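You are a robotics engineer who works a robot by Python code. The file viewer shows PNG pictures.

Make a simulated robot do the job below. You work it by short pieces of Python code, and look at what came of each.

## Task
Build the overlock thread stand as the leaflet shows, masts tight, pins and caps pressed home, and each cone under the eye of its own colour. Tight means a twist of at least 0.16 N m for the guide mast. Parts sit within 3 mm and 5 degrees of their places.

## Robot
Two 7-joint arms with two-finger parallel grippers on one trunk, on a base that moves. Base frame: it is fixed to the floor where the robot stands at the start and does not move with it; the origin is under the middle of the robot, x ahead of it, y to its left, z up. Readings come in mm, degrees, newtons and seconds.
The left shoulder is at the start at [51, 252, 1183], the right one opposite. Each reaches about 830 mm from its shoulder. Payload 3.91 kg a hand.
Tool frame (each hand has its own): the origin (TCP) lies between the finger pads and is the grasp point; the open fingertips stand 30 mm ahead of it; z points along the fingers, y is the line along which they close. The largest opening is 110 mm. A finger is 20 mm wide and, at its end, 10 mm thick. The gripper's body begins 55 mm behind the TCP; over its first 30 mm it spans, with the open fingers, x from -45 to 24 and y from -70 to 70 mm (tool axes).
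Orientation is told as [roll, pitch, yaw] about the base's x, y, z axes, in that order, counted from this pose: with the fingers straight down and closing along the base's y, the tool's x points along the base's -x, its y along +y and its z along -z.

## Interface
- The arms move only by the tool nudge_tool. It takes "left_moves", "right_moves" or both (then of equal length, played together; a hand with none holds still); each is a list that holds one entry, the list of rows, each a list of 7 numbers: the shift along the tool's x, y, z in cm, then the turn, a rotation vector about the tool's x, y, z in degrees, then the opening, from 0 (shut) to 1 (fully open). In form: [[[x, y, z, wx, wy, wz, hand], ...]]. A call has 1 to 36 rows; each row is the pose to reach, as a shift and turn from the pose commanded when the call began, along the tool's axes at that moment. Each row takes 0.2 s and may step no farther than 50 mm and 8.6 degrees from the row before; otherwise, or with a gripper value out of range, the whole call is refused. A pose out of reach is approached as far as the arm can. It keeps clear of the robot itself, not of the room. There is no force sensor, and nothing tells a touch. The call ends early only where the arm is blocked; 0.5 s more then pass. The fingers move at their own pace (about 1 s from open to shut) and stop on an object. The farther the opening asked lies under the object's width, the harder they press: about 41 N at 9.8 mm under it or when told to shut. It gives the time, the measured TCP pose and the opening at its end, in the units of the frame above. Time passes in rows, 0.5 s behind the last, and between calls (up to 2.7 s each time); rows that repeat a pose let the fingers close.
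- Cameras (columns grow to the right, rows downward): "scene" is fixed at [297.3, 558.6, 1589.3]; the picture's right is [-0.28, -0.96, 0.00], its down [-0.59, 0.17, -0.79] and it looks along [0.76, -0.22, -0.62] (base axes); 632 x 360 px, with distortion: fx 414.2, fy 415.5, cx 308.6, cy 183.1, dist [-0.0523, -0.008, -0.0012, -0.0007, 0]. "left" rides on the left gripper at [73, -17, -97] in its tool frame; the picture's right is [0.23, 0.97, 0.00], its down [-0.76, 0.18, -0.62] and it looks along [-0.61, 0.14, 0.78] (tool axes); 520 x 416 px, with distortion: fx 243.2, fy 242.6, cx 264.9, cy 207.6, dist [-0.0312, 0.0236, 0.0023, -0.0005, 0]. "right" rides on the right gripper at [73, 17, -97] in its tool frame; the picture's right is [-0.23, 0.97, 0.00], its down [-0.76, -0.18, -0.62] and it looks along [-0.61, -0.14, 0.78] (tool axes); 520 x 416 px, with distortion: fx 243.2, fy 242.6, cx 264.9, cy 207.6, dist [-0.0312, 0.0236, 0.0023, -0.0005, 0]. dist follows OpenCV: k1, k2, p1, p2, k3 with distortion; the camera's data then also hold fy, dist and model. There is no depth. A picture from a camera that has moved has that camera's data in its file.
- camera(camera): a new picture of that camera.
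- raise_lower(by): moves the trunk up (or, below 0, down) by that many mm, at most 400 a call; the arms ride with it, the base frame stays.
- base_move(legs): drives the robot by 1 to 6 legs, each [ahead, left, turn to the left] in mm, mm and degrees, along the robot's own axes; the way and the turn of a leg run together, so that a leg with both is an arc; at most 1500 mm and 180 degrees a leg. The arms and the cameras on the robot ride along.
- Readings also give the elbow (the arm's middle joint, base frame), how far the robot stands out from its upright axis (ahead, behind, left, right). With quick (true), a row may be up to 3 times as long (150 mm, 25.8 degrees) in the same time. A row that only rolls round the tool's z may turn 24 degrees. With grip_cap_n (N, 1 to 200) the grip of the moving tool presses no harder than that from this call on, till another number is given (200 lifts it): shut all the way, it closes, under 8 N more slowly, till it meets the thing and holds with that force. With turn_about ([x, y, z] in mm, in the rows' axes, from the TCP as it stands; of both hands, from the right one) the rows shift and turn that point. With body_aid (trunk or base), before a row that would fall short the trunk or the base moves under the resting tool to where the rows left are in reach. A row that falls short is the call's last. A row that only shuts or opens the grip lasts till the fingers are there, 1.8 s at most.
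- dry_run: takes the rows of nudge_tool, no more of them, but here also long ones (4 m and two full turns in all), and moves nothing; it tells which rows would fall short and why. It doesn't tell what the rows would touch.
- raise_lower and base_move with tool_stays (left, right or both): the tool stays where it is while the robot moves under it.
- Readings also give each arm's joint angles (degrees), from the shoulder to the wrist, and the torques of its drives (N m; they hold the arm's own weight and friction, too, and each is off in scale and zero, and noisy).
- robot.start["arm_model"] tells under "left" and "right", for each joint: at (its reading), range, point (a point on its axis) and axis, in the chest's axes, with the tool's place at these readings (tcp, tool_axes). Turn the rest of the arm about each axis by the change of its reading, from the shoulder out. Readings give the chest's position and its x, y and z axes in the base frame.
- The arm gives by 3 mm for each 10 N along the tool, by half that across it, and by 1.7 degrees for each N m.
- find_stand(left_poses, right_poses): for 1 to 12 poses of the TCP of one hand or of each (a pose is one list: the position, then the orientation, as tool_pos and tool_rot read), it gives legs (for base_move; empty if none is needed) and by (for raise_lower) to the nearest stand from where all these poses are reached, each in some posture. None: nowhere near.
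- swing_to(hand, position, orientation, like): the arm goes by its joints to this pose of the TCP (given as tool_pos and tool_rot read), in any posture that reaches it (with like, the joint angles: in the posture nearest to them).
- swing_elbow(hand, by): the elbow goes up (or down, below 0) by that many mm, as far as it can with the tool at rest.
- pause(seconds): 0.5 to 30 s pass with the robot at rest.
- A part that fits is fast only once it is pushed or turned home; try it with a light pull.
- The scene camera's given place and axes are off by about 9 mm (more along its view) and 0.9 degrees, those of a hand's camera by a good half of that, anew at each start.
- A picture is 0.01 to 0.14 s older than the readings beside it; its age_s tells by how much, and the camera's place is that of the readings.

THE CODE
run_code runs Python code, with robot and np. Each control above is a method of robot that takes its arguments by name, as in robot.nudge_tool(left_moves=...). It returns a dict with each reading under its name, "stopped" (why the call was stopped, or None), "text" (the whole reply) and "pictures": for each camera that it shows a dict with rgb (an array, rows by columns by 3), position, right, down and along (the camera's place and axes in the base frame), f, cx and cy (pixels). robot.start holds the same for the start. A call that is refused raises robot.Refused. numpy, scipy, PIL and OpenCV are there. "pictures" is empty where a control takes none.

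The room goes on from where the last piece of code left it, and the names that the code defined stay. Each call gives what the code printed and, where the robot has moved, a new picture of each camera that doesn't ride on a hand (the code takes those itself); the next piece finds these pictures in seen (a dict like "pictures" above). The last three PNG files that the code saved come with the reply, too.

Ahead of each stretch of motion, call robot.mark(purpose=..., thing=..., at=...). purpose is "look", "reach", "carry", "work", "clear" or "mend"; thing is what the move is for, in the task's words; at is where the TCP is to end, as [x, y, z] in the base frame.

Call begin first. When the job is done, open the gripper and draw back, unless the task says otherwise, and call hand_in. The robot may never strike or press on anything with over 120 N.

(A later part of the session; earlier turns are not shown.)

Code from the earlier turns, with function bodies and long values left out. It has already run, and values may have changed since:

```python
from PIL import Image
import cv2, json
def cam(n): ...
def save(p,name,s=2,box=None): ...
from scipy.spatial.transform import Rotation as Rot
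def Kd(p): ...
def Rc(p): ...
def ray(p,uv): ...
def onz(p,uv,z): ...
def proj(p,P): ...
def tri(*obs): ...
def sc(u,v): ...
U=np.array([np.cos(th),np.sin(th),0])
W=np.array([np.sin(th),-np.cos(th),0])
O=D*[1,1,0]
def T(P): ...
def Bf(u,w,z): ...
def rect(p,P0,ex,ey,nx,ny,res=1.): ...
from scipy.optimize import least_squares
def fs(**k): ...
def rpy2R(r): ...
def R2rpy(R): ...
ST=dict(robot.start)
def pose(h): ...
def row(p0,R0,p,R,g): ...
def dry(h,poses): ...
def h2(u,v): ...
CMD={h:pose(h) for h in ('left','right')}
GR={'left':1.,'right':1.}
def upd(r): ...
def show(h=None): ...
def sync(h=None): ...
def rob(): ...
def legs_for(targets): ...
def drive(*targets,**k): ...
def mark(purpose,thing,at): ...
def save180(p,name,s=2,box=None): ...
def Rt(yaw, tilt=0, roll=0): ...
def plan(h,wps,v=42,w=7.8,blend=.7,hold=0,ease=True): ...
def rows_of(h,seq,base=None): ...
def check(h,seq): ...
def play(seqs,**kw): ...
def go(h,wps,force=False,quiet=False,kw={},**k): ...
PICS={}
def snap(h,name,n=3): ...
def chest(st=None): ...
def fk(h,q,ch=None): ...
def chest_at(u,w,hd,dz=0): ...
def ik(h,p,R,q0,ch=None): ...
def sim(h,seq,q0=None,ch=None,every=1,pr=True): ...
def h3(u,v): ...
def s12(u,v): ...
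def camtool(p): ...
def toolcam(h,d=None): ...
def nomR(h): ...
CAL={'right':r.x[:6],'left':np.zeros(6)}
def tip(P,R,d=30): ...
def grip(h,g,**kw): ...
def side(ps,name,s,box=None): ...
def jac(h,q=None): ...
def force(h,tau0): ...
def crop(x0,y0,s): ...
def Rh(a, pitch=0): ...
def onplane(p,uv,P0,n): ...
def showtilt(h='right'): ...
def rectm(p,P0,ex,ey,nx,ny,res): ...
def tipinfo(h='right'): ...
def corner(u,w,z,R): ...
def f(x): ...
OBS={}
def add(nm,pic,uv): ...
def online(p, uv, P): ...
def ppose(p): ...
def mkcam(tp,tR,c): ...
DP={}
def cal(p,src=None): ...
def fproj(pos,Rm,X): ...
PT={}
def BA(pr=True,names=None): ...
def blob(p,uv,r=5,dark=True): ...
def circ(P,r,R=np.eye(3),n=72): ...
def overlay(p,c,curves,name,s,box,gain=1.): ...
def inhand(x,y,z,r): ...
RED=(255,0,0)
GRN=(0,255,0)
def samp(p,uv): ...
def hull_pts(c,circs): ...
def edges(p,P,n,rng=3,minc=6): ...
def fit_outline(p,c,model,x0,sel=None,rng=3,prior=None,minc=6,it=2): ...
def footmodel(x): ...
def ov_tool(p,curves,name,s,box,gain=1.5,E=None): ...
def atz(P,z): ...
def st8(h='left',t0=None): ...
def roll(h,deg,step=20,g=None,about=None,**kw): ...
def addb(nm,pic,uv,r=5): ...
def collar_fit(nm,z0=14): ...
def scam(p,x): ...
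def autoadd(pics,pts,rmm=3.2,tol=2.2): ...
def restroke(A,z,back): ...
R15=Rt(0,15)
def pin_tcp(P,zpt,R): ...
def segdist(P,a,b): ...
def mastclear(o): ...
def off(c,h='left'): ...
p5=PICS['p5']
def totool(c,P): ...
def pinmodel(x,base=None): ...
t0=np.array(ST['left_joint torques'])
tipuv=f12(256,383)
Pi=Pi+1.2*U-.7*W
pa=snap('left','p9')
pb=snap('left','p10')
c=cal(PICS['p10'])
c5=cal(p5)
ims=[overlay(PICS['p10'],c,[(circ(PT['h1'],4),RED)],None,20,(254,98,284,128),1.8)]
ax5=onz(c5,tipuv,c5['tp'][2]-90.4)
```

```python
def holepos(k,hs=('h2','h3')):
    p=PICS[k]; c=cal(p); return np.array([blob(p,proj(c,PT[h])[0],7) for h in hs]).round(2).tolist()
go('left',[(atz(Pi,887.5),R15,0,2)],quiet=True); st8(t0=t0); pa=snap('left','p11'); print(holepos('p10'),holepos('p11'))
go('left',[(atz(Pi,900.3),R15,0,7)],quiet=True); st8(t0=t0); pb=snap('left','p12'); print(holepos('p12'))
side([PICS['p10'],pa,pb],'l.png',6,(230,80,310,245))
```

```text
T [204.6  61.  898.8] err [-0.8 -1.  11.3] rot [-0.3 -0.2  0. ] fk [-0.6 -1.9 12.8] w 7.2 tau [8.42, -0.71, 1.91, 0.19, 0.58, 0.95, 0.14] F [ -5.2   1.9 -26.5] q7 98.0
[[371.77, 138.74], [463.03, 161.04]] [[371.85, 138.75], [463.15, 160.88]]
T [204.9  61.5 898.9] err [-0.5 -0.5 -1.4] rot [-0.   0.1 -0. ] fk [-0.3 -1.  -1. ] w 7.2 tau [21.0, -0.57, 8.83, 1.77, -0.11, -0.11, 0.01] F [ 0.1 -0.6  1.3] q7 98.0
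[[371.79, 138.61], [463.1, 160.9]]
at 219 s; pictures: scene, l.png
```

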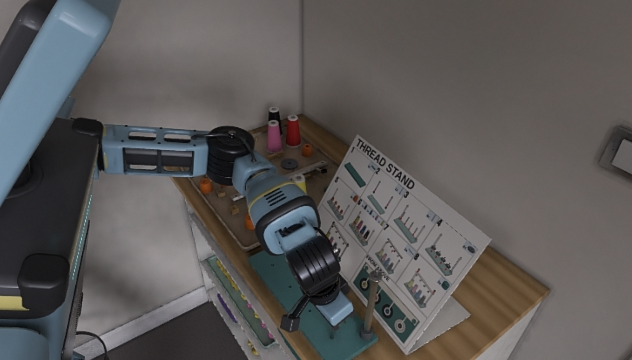

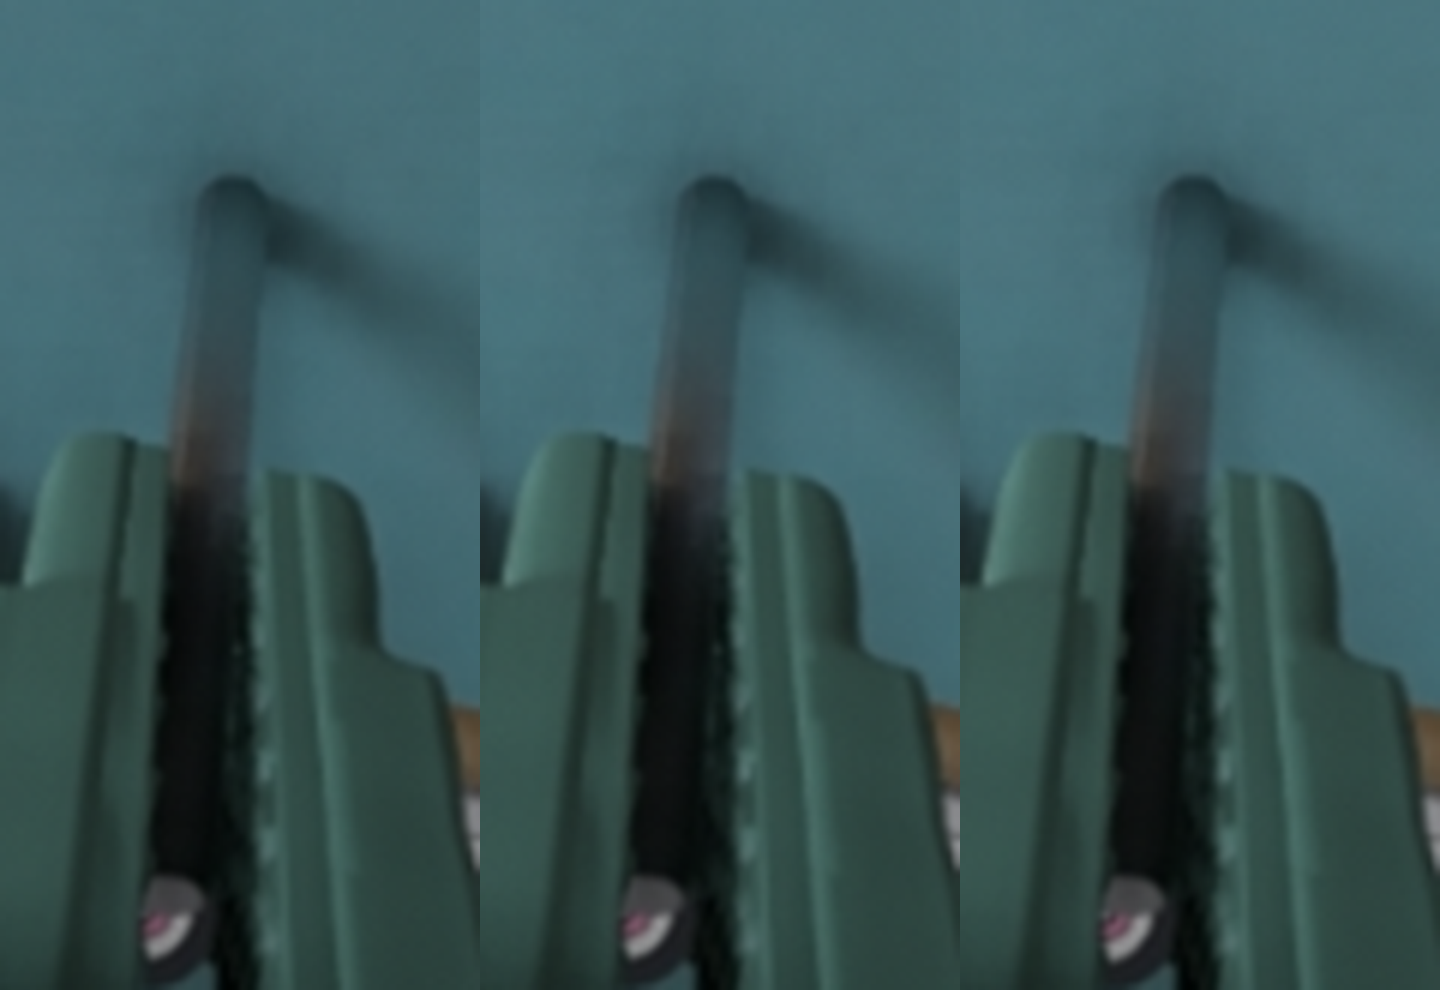

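```python
def zmeas(h='left'):
    return .6*pose(h)[0][2]+.4*fk(h,ST[h+'_joint angles'])[0][2]
def fetch_pin(u,hole,tag):
    p,R=CMD['left']; up=T(p)[0]
    Pg=pin_tcp(Bf(u,82.5,0),891,R15)+np.array([0,0,1.2])
    mark('clear','pin',p+[0,0,55])
    play({'left':[(p,R,.25)]})
    mark('reach','pin',Pg)
    wl=[(p+[0,0,45]-6*W,R15,.3,24),(Bf(up+50,50,960),R15),(Bf(max(560,up+90),55,960),R15),(Bf(u-45,72,958),R15),(Pg+[0,0,50],R15,.3),(Pg,R15,.22,20)]
    seq=plan('left',wl,blend=.55); o=sim('left',seq,pr=False); print('clear',mastclear(o),'elbow u',max(T(x[2][3])[0] for x in o),'q2',max(x[0][1] for x in o))
    go('left',wl,blend=.55,quiet=True); st8()
    pa=snap('left',tag+'a'); zp=ppose(pa)[0][2]
    r=play({'left':[(Pg,R15,0)]}); print('width',ST['left_width']); zp=.5*zp+.5*zmeas()
    assert 6.3<ST['left_width']<8.2
    Ph=atz(PT[hole]+1.5*W-2.07*W,817.5+(zp-810.5)+12)
    mark('carry','pin',atz(Ph,zp-2))
    uh=T(Ph)[0]
    wl=[(Pg+[0,0,22],R15,0,11),(Pg+[0,0,50],R15,0,22),(Bf(u-60,70,953),R15),(Bf(560,55,953),R15),(Bf(uh+35,60,945),R15),(Ph,R15,0,22)]
    go('left',wl,blend=.5,quiet=True); st8()
    pb=snap('left',tag+'b'); return zp,pa,pb
def find_tip(p):
    ref=PICS['p5']['rgb']; x0,y0=261,98; tpl=ref[y0:y0+17,x0:x0+17].mean(2)
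    S=8; a=cv2.resize(p['rgb'].mean(2)[y0-6:y0+23,x0-6:x0+23],None,fx=S,fy=S,interpolation=cv2.INTER_CUBIC); b=cv2.resize(tpl,None,fx=S,fy=S,interpolation=cv2.INTER_CUBIC)[3*S:]
    m=cv2.matchTemplate(a,b,cv2.TM_CCOEFF_NORMED); _,mx,_,loc=cv2.minMaxLoc(m)
    return np.array(tipuv)+np.array(loc)/S-[6,9],mx
def aim_pin(p,hole,zp):
    c=cal(p); uv,mx=find_tip(p); tipw=onz(c,uv,c['tp'][2]-(zp-810.5)); hb=blob(p,proj(c,PT[hole])[0],6); hw=onz(c,hb,817.5)
    print('match',round(mx,2),'tip',T(tipw),'hole',T(hw),'tcp',T(c['tp']),'zp',round(zp,1))
    overlay(p,c,[(circ(tipw,2.9),RED),(circ(hw,3.2),GRN)],'l2.png',14,(248,75,293,135),1.4)
    d=hw-tipw; d[2]=0; return d
zp,pa,pb=fetch_pin(777.3,'h2','q2'); d=aim_pin(pb,'h2',zp); print(T(O+d)); side([pa,pb],'l.png',3,(160,40,400,250))
```

```text
clear 140.5509169648104 elbow u 951.1254369805389 q2 101.70916545971058
STOPPED stopped in row 20 (left hand): the arm was blocked; the commanded pose is now the measured one
time: 224.7
left_tool_pos: [1284.5, 540.4, 937.7]
left_tool_rot: [1.7, -18.0, -72.1]
left_width: 35.0
left_joint angles: [96.3, 102.7, -88.6, 124.1, 70.4, -64.6, 46.3]
left_joint torques: [3.98, 5.19, 7.44, 1.23, -0.1, 0.09, 0.09]
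left_elbow: [1350.1, 878.7, 1191.3]
right_tool_pos: [365.2, 571.2, 885.7]
right_tool_rot: [-0.1, -14.8, -70.9]
right_width: 78.9
right_joint angles: [1.5, 56.7, 15.2, 132.9, 58.9, -89.8, 8.0]
right_joint torques: [4.93, 10.72, 4.97, 3.56, -0.13, 0.23, -0.07]
right_elbow: [232.4, 896.0, 1005.6]
left joints allow a turn about the tool's z of: [220.0, -120.0]
trunk trav
Traceback (most recent call last):
  File "code90", line 32, in <module>
    zp,pa,pb=fetch_pin(777.3,'h2','q2'); d=aim_pin(pb,'h2',zp); print(T(O+d)); side([pa,pb],'l.png',3,(160,40,400,250))
             ~~~~~~~~~^^^^^^^^^^^^^^^^^
  File "code90", line 12, in fetch_pin
    go('left',wl,blend=.55,quiet=True); st8()
    ~~^^^^^^^^^^^^^^^^^^^^^^^^^^^^^^^^
  File "code7", line 55, in go
    r=play({h:seq},**kw)
  File "code7", line 48, in play
    print('STOPPED',r['stopped']); print(r['text'][:600]); sync(); raise RuntimeError('stopped')
                                                                   ^^^^^^^^^^^^^^^^^^^^^^^^^^^^^
RuntimeError: stopped
at 225 s; pictures: scene
```

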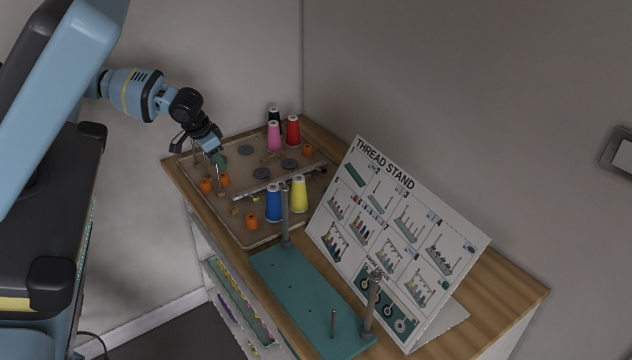

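```python
show('left'); GR['left']=.3
p=snap('left','q2x'); save(p,'l.png',3)
print([np.round(T(x[0]),1) for x in plan.__globals__['seq'][-1:]])
```

```text
left T [779.7  87.2 937.7] rpy [  1.7 -18.  -72.1] w 35.0 err(T) [0. 0. 0.] rot [0. 0. 0.] elb [ 949.8 -212.5 1191.3] q [ 96.3 102.7 -88.6 124.1  70.4 -64.6  46.3]
STOPPED stopped in row 20 (left hand): the arm was blocked; the commanded pose is now the measured one
[array([204.7,  70.6, 918.8])]
at 225 s; pictures: l.png
```

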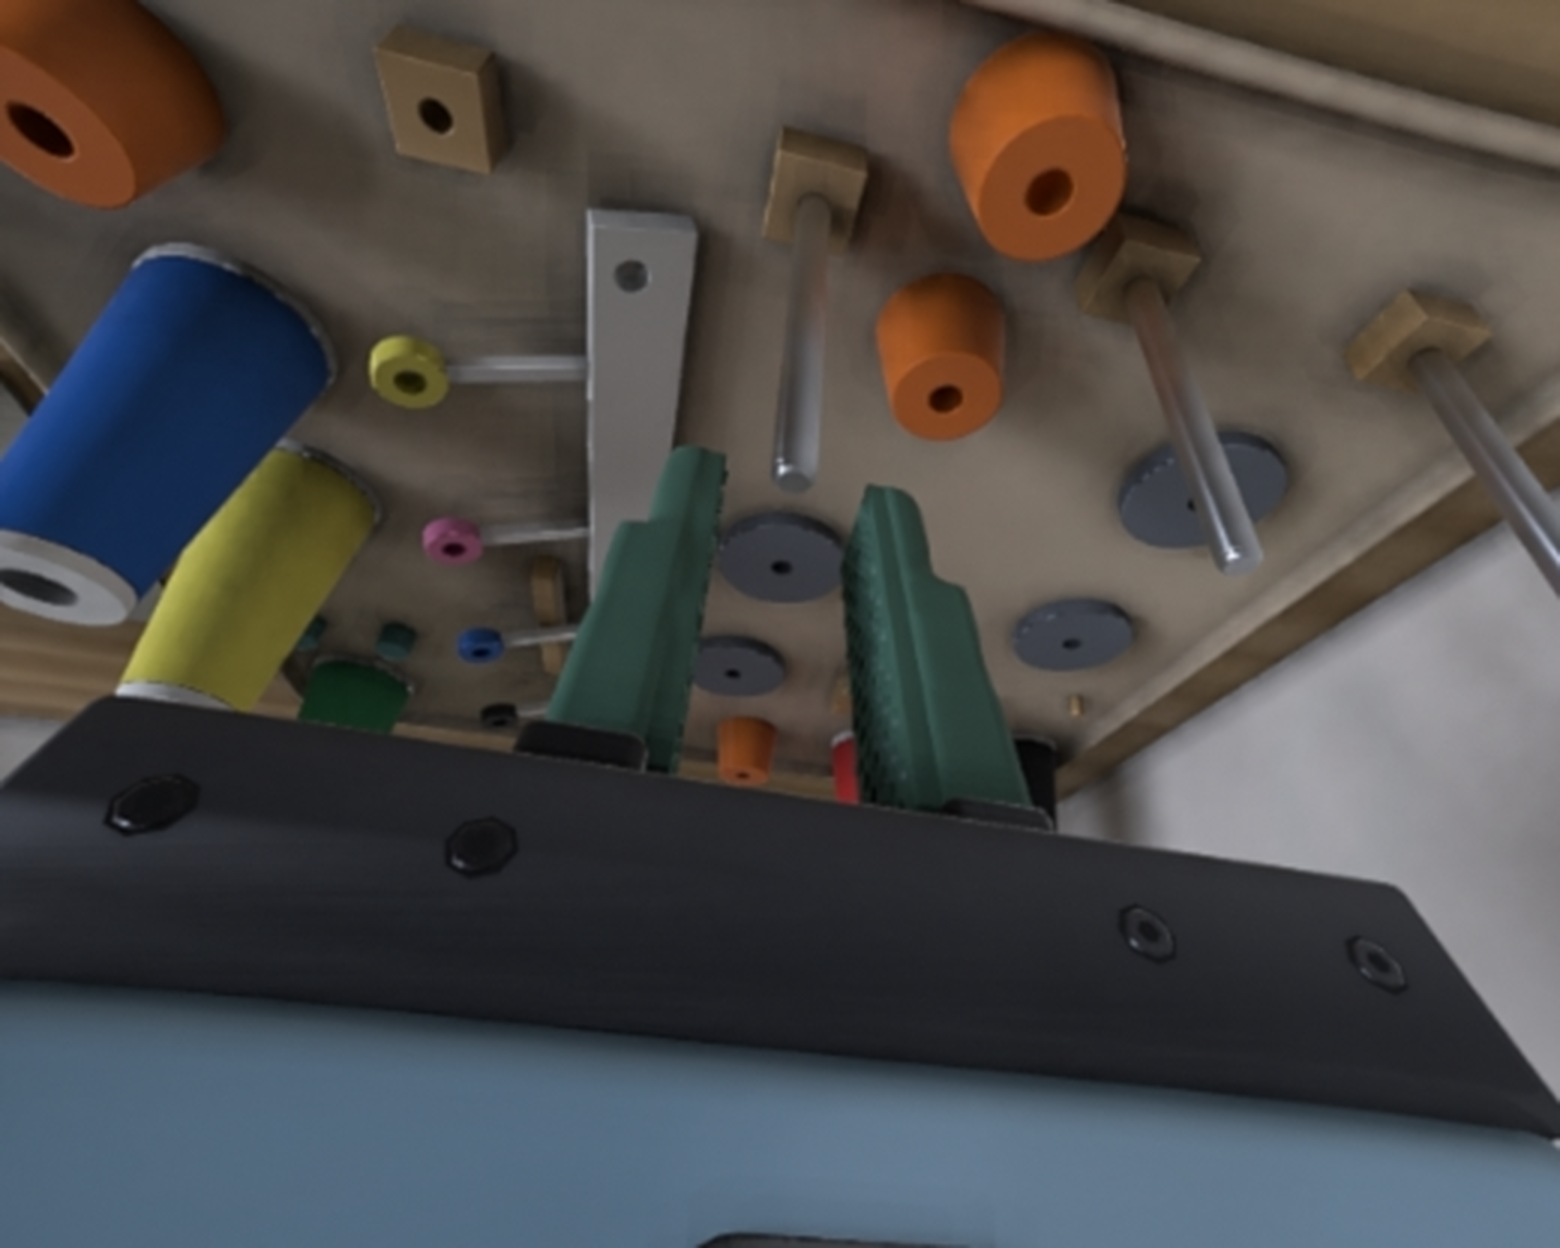

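```python
c=cal(p); print(T(onz(c,h3(794,478),912.5)),T(onz(c,h3(814,212),822)),T(onz(c,h3(1239,560),912.5)),T(onz(c,h3(435,115),822)),T(onz(c,h3(1050,191),837)),T(onz(c,h3(631,275),817.3)))
def take_pin(u,hole,tag,Pg):
    mark('reach','pin',Pg)
    go('left',[(Pg,R15,.24,20)],quiet=True); st8()
    pa=snap('left',tag+'a'); zp=ppose(pa)[0][2]
    r=play({'left':[(Pg,R15,0)]}); print('width',ST['left_width']); zp=.5*zp+.5*zmeas()
    assert 6.3<ST['left_width']<8.2
    Ph=atz(PT[hole]+1.5*W-2.07*W,817.5+(zp-810.5)+12)
    mark('carry','pin',atz(Ph,zp-2))
    uh=T(Ph)[0]
    wl=[(Pg+[0,0,24],R15,0,11),(Pg+[0,0,52],R15,0,22),(Bf(u-60,70,955),R15),(Bf(560,55,953),R15),(Bf(uh+35,60,945),R15),(Ph,R15,0,22)]
    go('left',wl,blend=.5,quiet=True); st8()
    pb=snap('left',tag+'b'); return zp,pa,pb
zp,pa,pb=take_pin(777.3,'h2','q2',pin_tcp(Bf(777.3,82.5,0),891.5,R15)); d=aim_pin(pb,'h2',zp); print(T(O+d)); side([pa,pb],'l.png',3,(160,40,400,250))
```

```text
[778.9  83.9 912.5] [779.2  83.1 822. ] [868.1  83.2 912.5] [690.4  81.7 822. ] [827.  59. 837.] [734.5 113.8 817.3]
T [776.9  78.6 901.5] err [-0.4 -1.8  2.3] rot [ 0.1  0.1 -0.1] fk [-0.7 -1.1  2.4] w 26.2 tau [5.46, 4.65, 7.66, 0.67, 0.07, -0.01, 0.05] F  q7 46.9
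width 7.0
T [282.4  63.2 923.5] err [-2.1 -2.   3.1] rot [ 0.   0.  -0.2] fk [-1.9 -1.4  3.8] w 7.1 tau [19.14, 0.72, 8.49, 1.39, -0.24, -0.05, 0.11] F  q7 99.4
match 0.97 tip [282.5  67.2 832.6] hole [284.9  66.1 817.5] tcp [282.5  63.7 923.6] zp 901.4
[ 2.4 -1.1  0. ]
at 231 s; pictures: scene, l2.png, l.png
```

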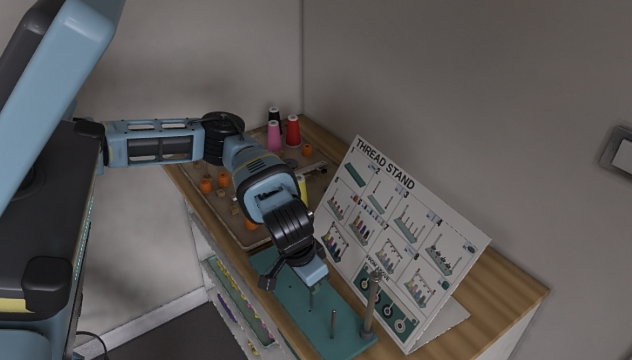

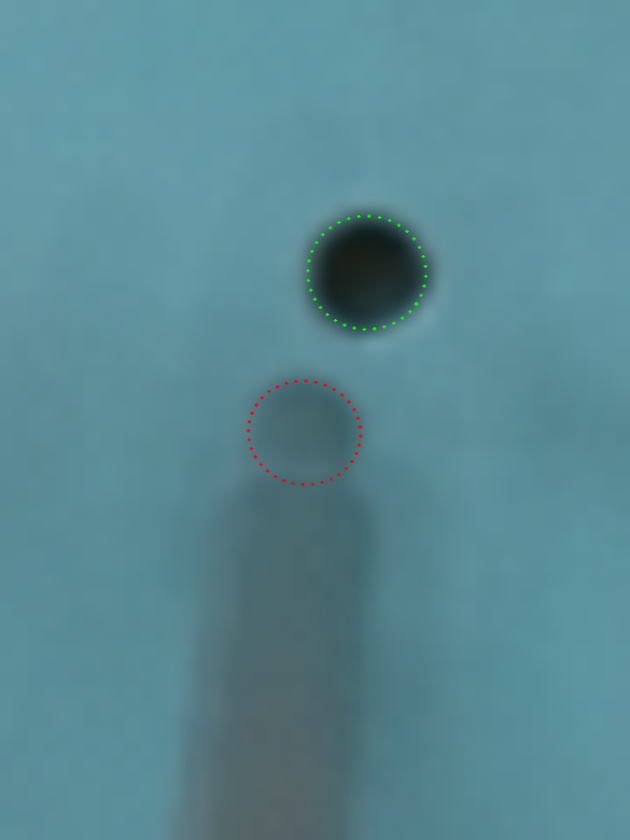

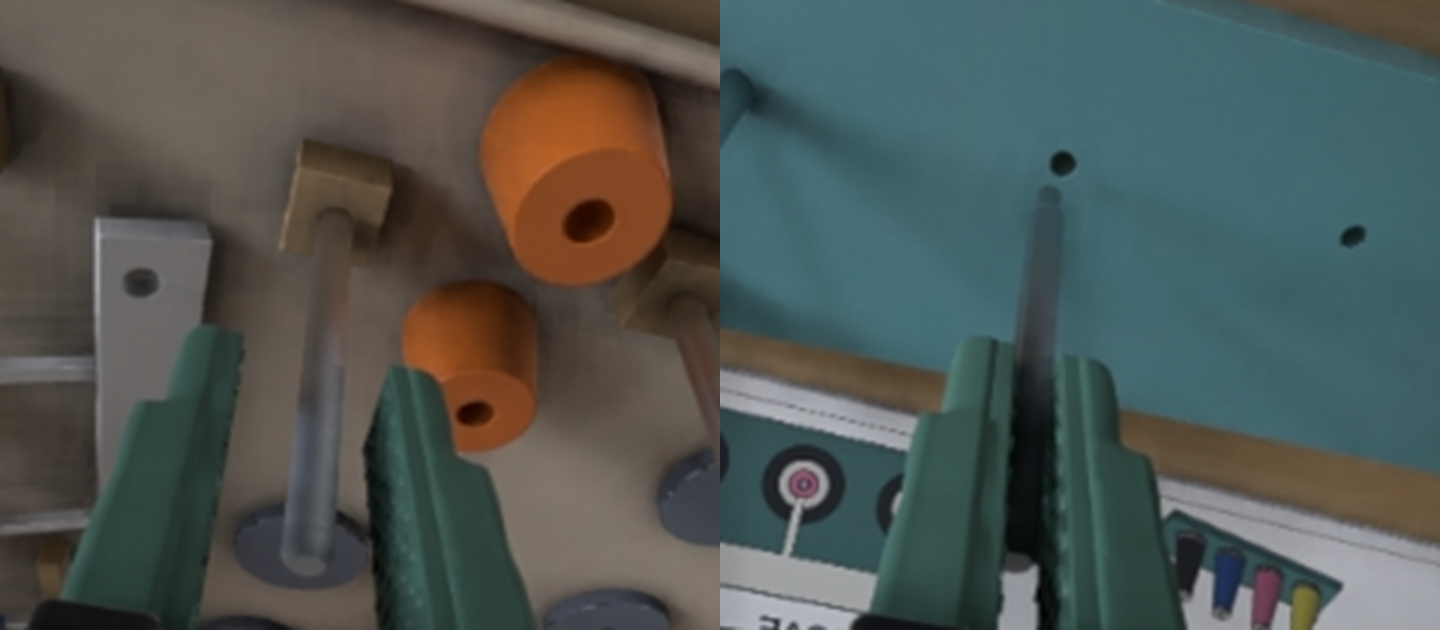

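```python
def press_pin(pb,d,zp,tag,hs):
    c=cal(pb); oz=off(c)[2]; Pi=CMD['left'][0]+d; zs=zp-2.0
    mark('work','pin',atz(Pi,zs))
    t0=np.array(ST['left_joint torques'])
    go('left',[(atz(Pi,zs+oz+15),R15,0,5),(atz(Pi,zs+oz+3),R15,0,3.5)],blend=0,quiet=True); st8(t0=t0); zz=zmeas()-zs; print('above seat %.1f'%zz)
    p1=snap('left',tag+'c')
    if zz>7.6:
        side([pb,p1],'l.png',12,(248,75,293,135)); raise RuntimeError('not in the hole')
    go('left',[(atz(Pi,zs+oz-9),R15,0,4)],quiet=True); st8(t0=t0); print('above seat %.1f'%(zmeas()-zs)); p2=snap('left',tag+'d')
    go('left',[(atz(Pi,zs+oz+2),R15,0,7)],quiet=True); st8(t0=t0); print('pull: above seat %.1f'%(zmeas()-zs)); p3=snap('left',tag+'e')
    for k in 'cde': print(k,holepos(tag+k,hs))
    side([p1,p2,p3],'l.png',6,(230,80,310,245))
press_pin(pb,d,zp,'q2',('h3','h4'))
```

```text
T [284.8  62.4 905.1] err [-2.1 -1.7  5.8] rot [ 0.   0.2 -0.2] fk [-2.  -1.   6.4] w 7.1 tau [15.86, 0.7, 6.03, 0.81, -0.26, 0.0, 0.15] F [-0.6  1.6 -7.7] q7 99.4
above seat 5.9
T [285.4  62.3 902. ] err [-1.5 -1.8 14.7] rot [-0.1 -0.  -0.2] fk [-2.  -1.1 13.7] w 7.1 tau [8.28, 0.6, 1.49, -0.08, 0.22, 0.47, 0.11] F [ -2.9   2.6 -24.3] q7 99.3
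above seat 2.2
T [285.6  62.7 902.1] err [-1.3 -1.5  3.8] rot [ 0.1  0.2 -0.2] fk [-2.  -3.   1.9] w 7.1 tau [19.06, 0.98, 8.88, 1.98, -0.29, -0.39, 0.04] F [ 1.6 -0.2  1.4] q7 99.4
pull: above seat 1.9
c [[370.99, 132.79], [461.68, 155.09]]
d [[372.55, 136.85], [464.73, 159.15]]
e [[372.41, 136.81], [464.75, 159.17]]
at 235 s; pictures: scene, l.png
```

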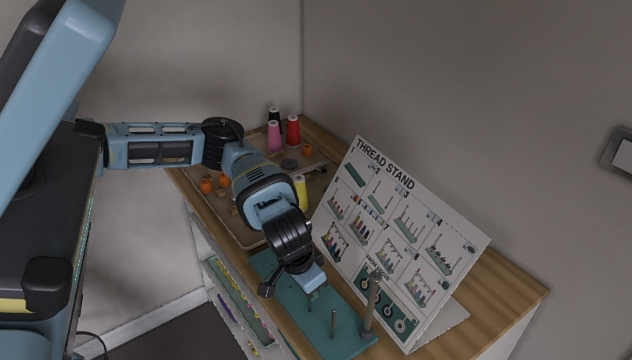

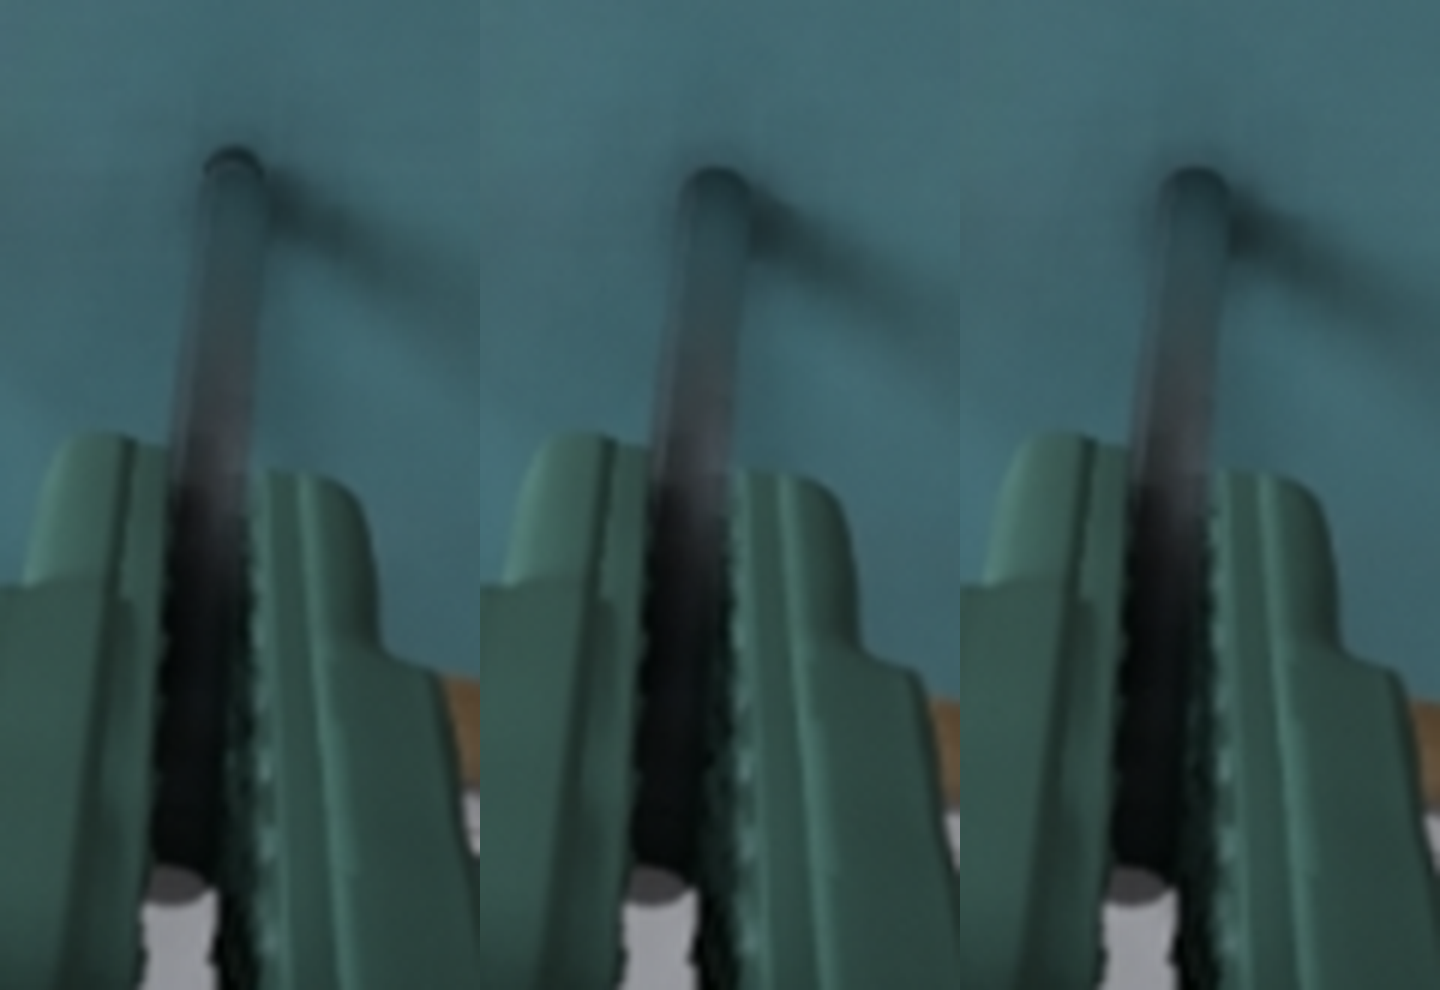

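```python
def refine(p,obs,sp=1.0,sr=.12):
    tp,tR=ppose(p); tcm=toolcam('left',CAL['left']); ct=tcm['position']; cR=Rc(tcm)
    X=np.array([o[0] for o in obs]); UV=np.array([o[1] for o in obs]); sg=np.array([o[2] if len(o)>2 else .12 for o in obs])[:,None]
    def f(d):
        R_=Rot.from_rotvec(d[3:],degrees=True).as_matrix()@tR; return np.r_[((fproj(tp+d[:3]+R_@ct,R_@cR,X)-UV)/sg).ravel(),d[:3]/sp,d[3:]/sr]
    r=least_squares(f,np.zeros(6),loss='soft_l1',f_scale=2); k=[n for n,v in PICS.items() if v is p][0]; DP[k]=r.x; return cal(p)
def refh(k,hs,r=7):
    p=PICS[k]; c=cal(p); return refine(p,[(PT[h],blob(p,proj(c,PT[h])[0],r)) for h in hs])
def gapview(items):
    ims=[]
    for k,hole,hs in items:
        c=refh(k,hs); print(k,T(c['tp']),DP[k])
        ims.append(overlay(PICS[k],c,[(circ(PT[hole],4),RED)],None,20,(254,96,284,126),1.9))
    Image.fromarray(np.concatenate(ims,1)).save('l.png')
gapview([('p12','h1',('h2','h3')),('q2e','h2',('h3','h4')),('q2c','h2',('h3','h4'))])
```

```text
p12 [204.7  61.3 899.6] [-0.4 -0.1  0.2 -0.   0.   0. ]
q2e [285.9  63.1 899.5] [ 0.4  0.  -2.  -0.   0.1  0. ]
q2c [285.7  62.9 904.5] [ 0.7 -0.3 -0.8 -0.   0.1  0.1]
at 235 s; pictures: l.png
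```

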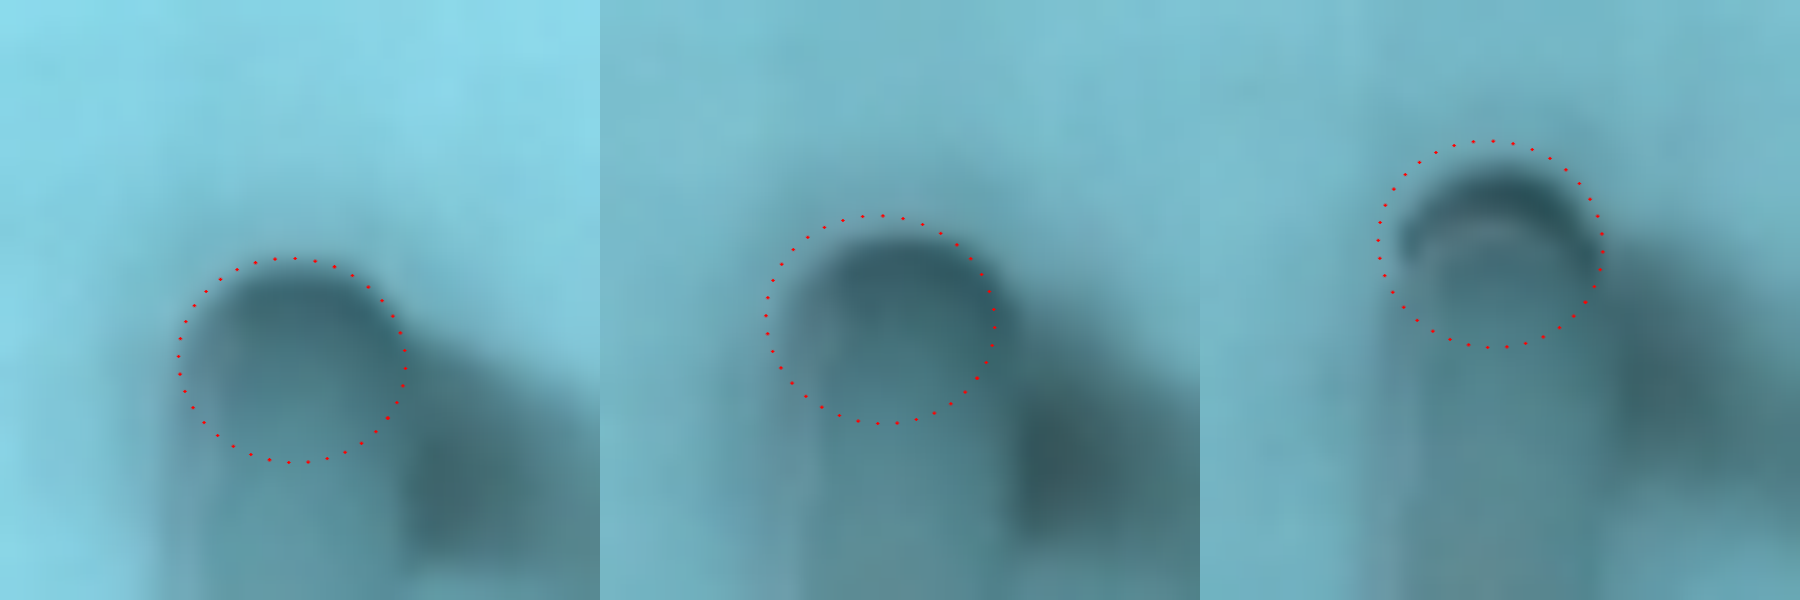

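```python
for i in range(4): PT['h%d'%(i+1)]=Bf(204.55+80*i,65.78,817.4)
def rebase(o):
    # shift my record of the commanded pose by the mean tracking offset
    p,R=CMD['left']; CMD['left']=(p+o,R)
rebase(-1.8*U-1.7*W+np.array([0,0,2.6]))
def to_pin(u,tag):
    p,R=CMD['left']; up=T(p)[0]
    Pg=pin_tcp(Bf(u,82.5,0),891.5,R15)
    mark('clear','pin',p+[0,0,55])
    play({'left':[(p,R,.25)]})
    mark('reach','pin',Pg)
    wl=[(p+[0,0,45]-6*W,R15,.3,24),(Bf(up+50,50,962),R15),(Bf(max(560,up+90),55,965),R15),(Bf(u-45,72,965),R15),(Pg+[0,0,58],R15,.36)]
    seq=plan('left',wl,blend=.55); o=sim('left',seq,pr=False); print('clear',mastclear(o),'elbow u',max(T(x[2][3])[0] for x in o),'q2',max(x[0][1] for x in o))
    go('left',wl,blend=.55,quiet=True); st8()
    p=snap('left',tag+'0'); c=cal(p)
    overlay(p,c,[(circ(Bf(u,82.5,912.5),4),RED),(circ(Bf(u,82.5,822),4),RED)],'l3.png',5,(200,50,330,200))
    return Pg
Pg=to_pin(867.3,'q3')
zp,pa,pb=take_pin(867.3,'h3','q3',Pg); d=aim_pin(pb,'h3',zp); print(T(O+d)); side([pa,pb],'l.png',3,(160,40,400,250))
```

```text
clear 127.25597556354982 elbow u 957.0528586116851 q2 109.91924263814188
T [869.8  81.1 955.9] err [ 2.5  0.7 -1.3] rot [-0.1  0.3  0.1] fk [ 1.1  1.  -3.2] w 39.7 tau [2.84, 4.05, 8.4, 0.36, -0.12, 0.06, 0.12] F  q7 24.8
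T [867.3  80.7 896.6] err [-0.   0.3 -2.6] rot [0.  0.3 0.1] fk [ 0.2  1.1 -4.2] w 26.8 tau [3.12, 5.06, 8.42, 0.1, 0.01, 0.01, 0.15] F  q7 27.5
width 7.1
T [364.5  66.1 915.7] err [-0.1  0.9  0.1] rot [0.  0.3 0.1] fk [0.1 1.6 1.2] w 7.1 tau [17.97, 1.37, 7.88, 2.4, -0.29, -0.07, 0.06] F  q7 99.0
match 0.96 tip [363.7  67.6 829.7] hole [364.3  65.8 817.5] tcp [364.   66.5 915.7] zp 896.6
[ 0.6 -1.8  0. ]
at 246 s; pictures: scene, l3.png, l2.png, l.png
```

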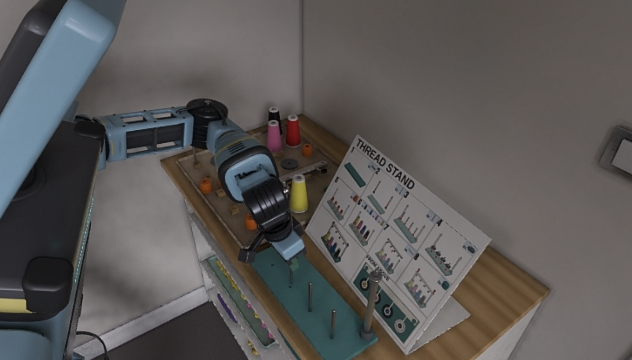

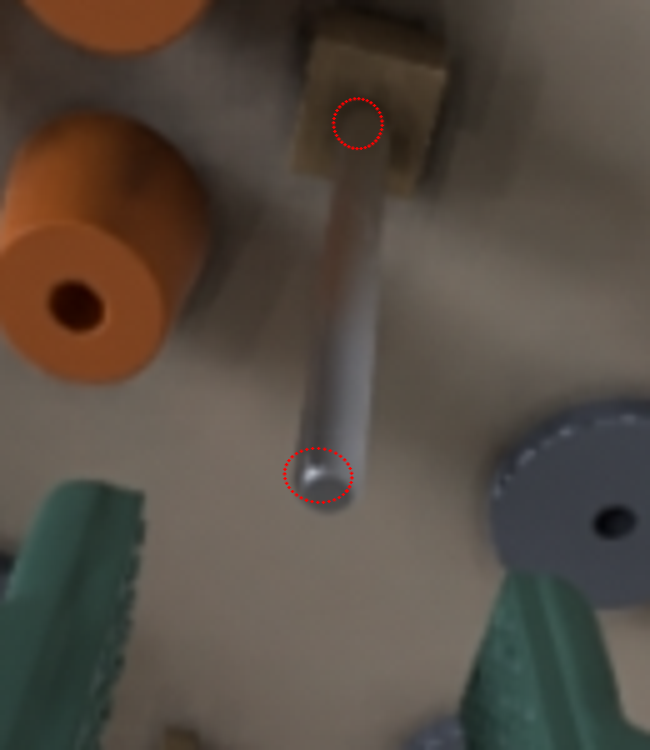

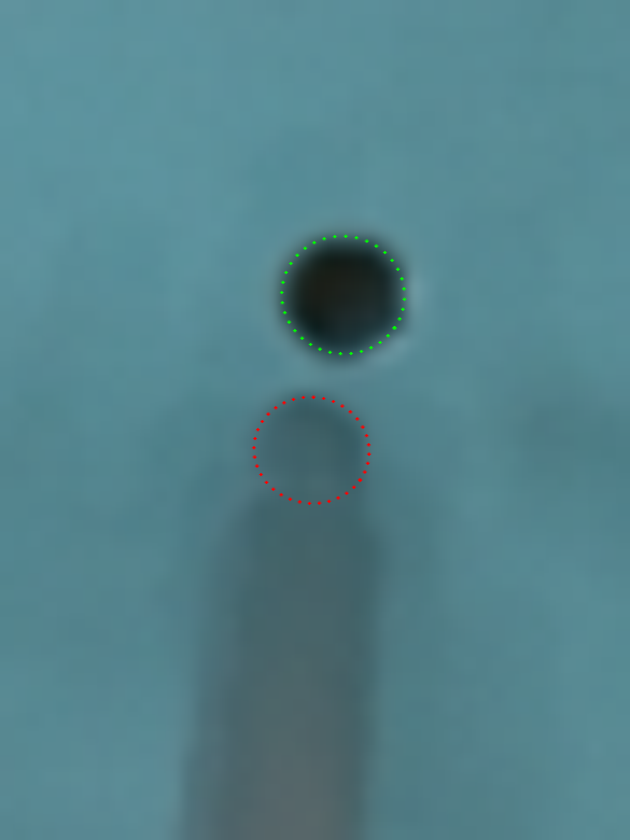

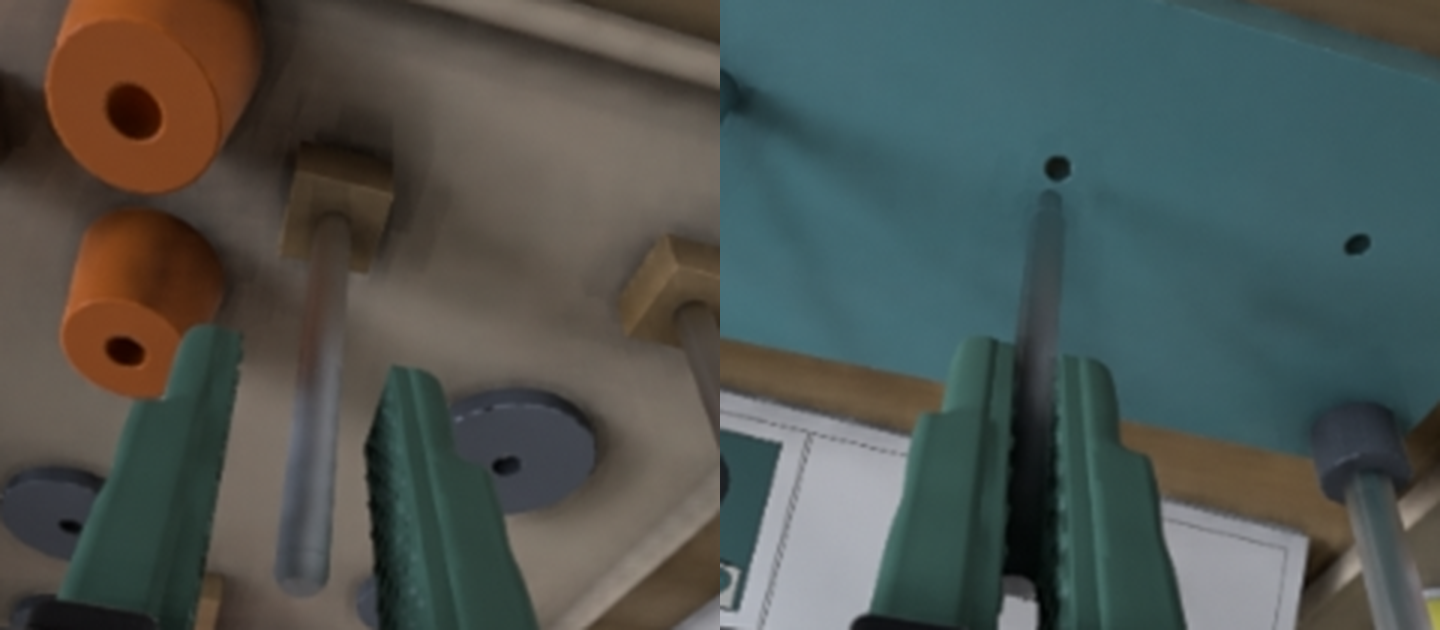

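```python
press_pin(pb,d,zp,'q3',('h4',))
```

```text
T [365.2  64.7 900.1] err [0.1 1.4 2.7] rot [0.  0.3 0.1] fk [0.7 1.4 2.8] w 7.1 tau [14.39, 0.71, 5.69, 1.22, 0.3, 0.0, 0.13] F [-0.2 -1.  -7.7] q7 99.4
above seat 5.6
T [365.2  65.9 895. ] err [0.  2.5 9.6] rot [-0.3 -0.   0.2] fk [-0.   0.8 10.4] w 7.1 tau [8.55, 0.23, 2.32, 0.35, 0.49, 0.71, 0.11] F [ -3.8   0.9 -22.2] q7 99.3
above seat 0.8
T [365.1  66.2 895. ] err [-0.1  2.8 -1.4] rot [-0.   0.1  0.1] fk [ 0.3  0.6 -0.6] w 7.1 tau [18.23, 0.08, 8.48, 2.58, -0.02, 0.09, 0.11] F [-0.8 -1.9  1.6] q7 99.3
pull: above seat 0.7
c [[373.38, 135.82]]
d [[375.1, 140.12]]
e [[375.0, 139.95]]
at 249 s; pictures: scene, l.png
```

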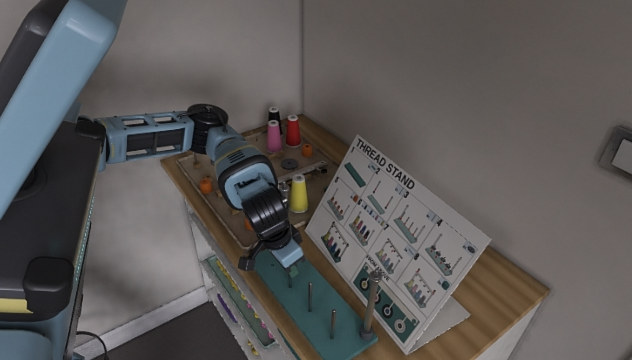

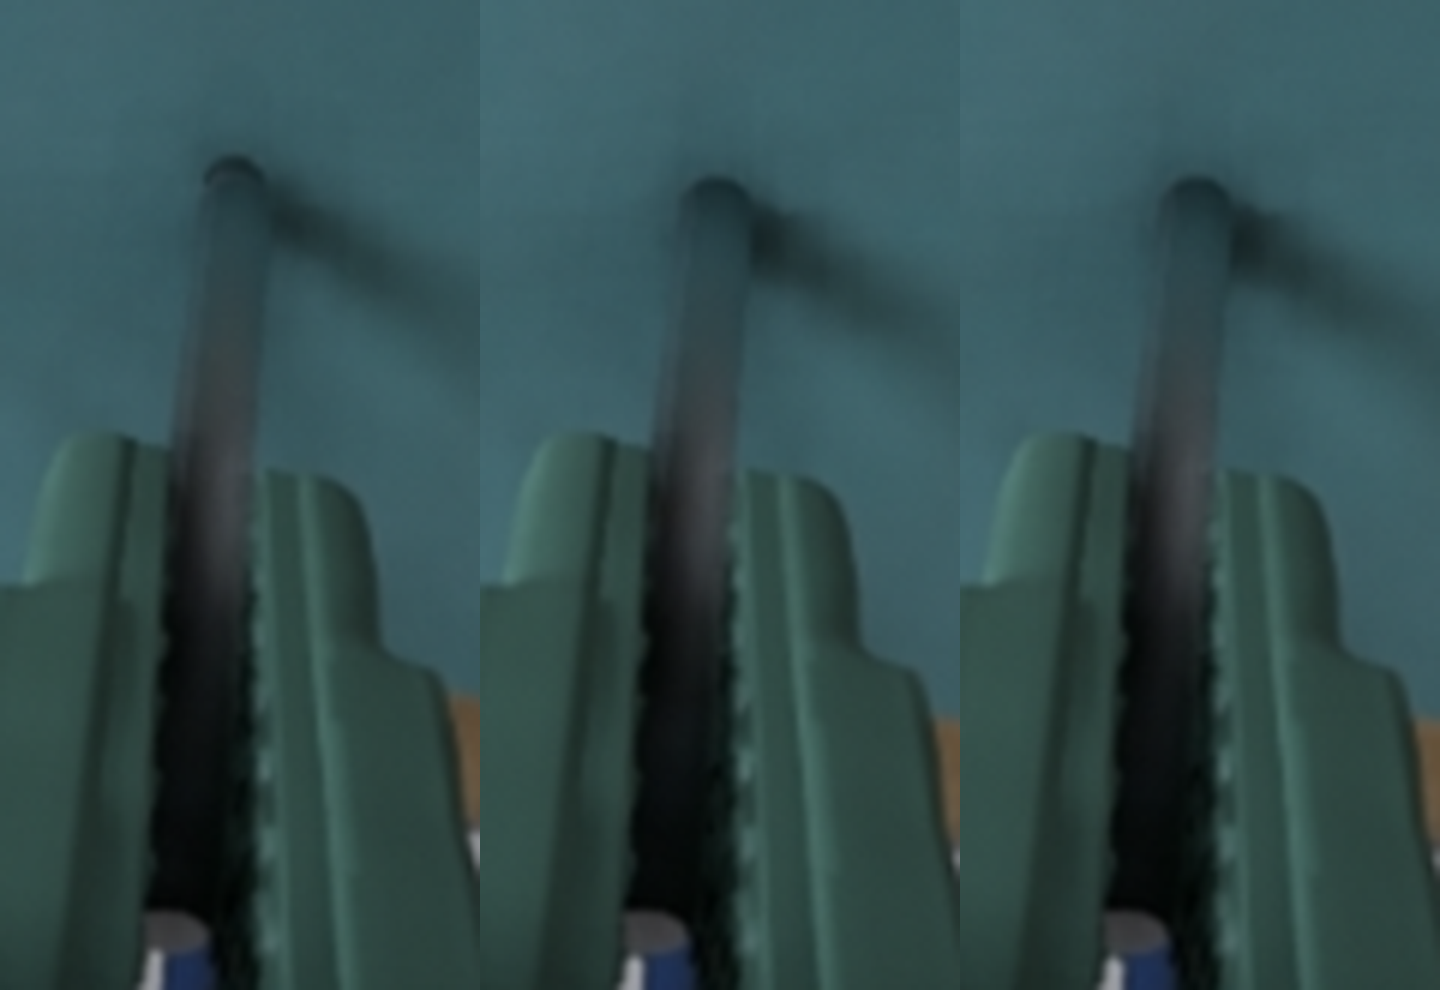

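```python
p=snap('scene','s249'); Image.fromarray(np.clip(p['rgb'],0,255).astype(np.uint8)).resize((1264,720),Image.BICUBIC).save('s.png')
p=snap('left','l249'); Image.fromarray(np.clip(p['rgb'],0,255).astype(np.uint8)).resize((1040,832),Image.BICUBIC).save('l.png')
```

```text
at 249 s; pictures: s.png, l.png
```

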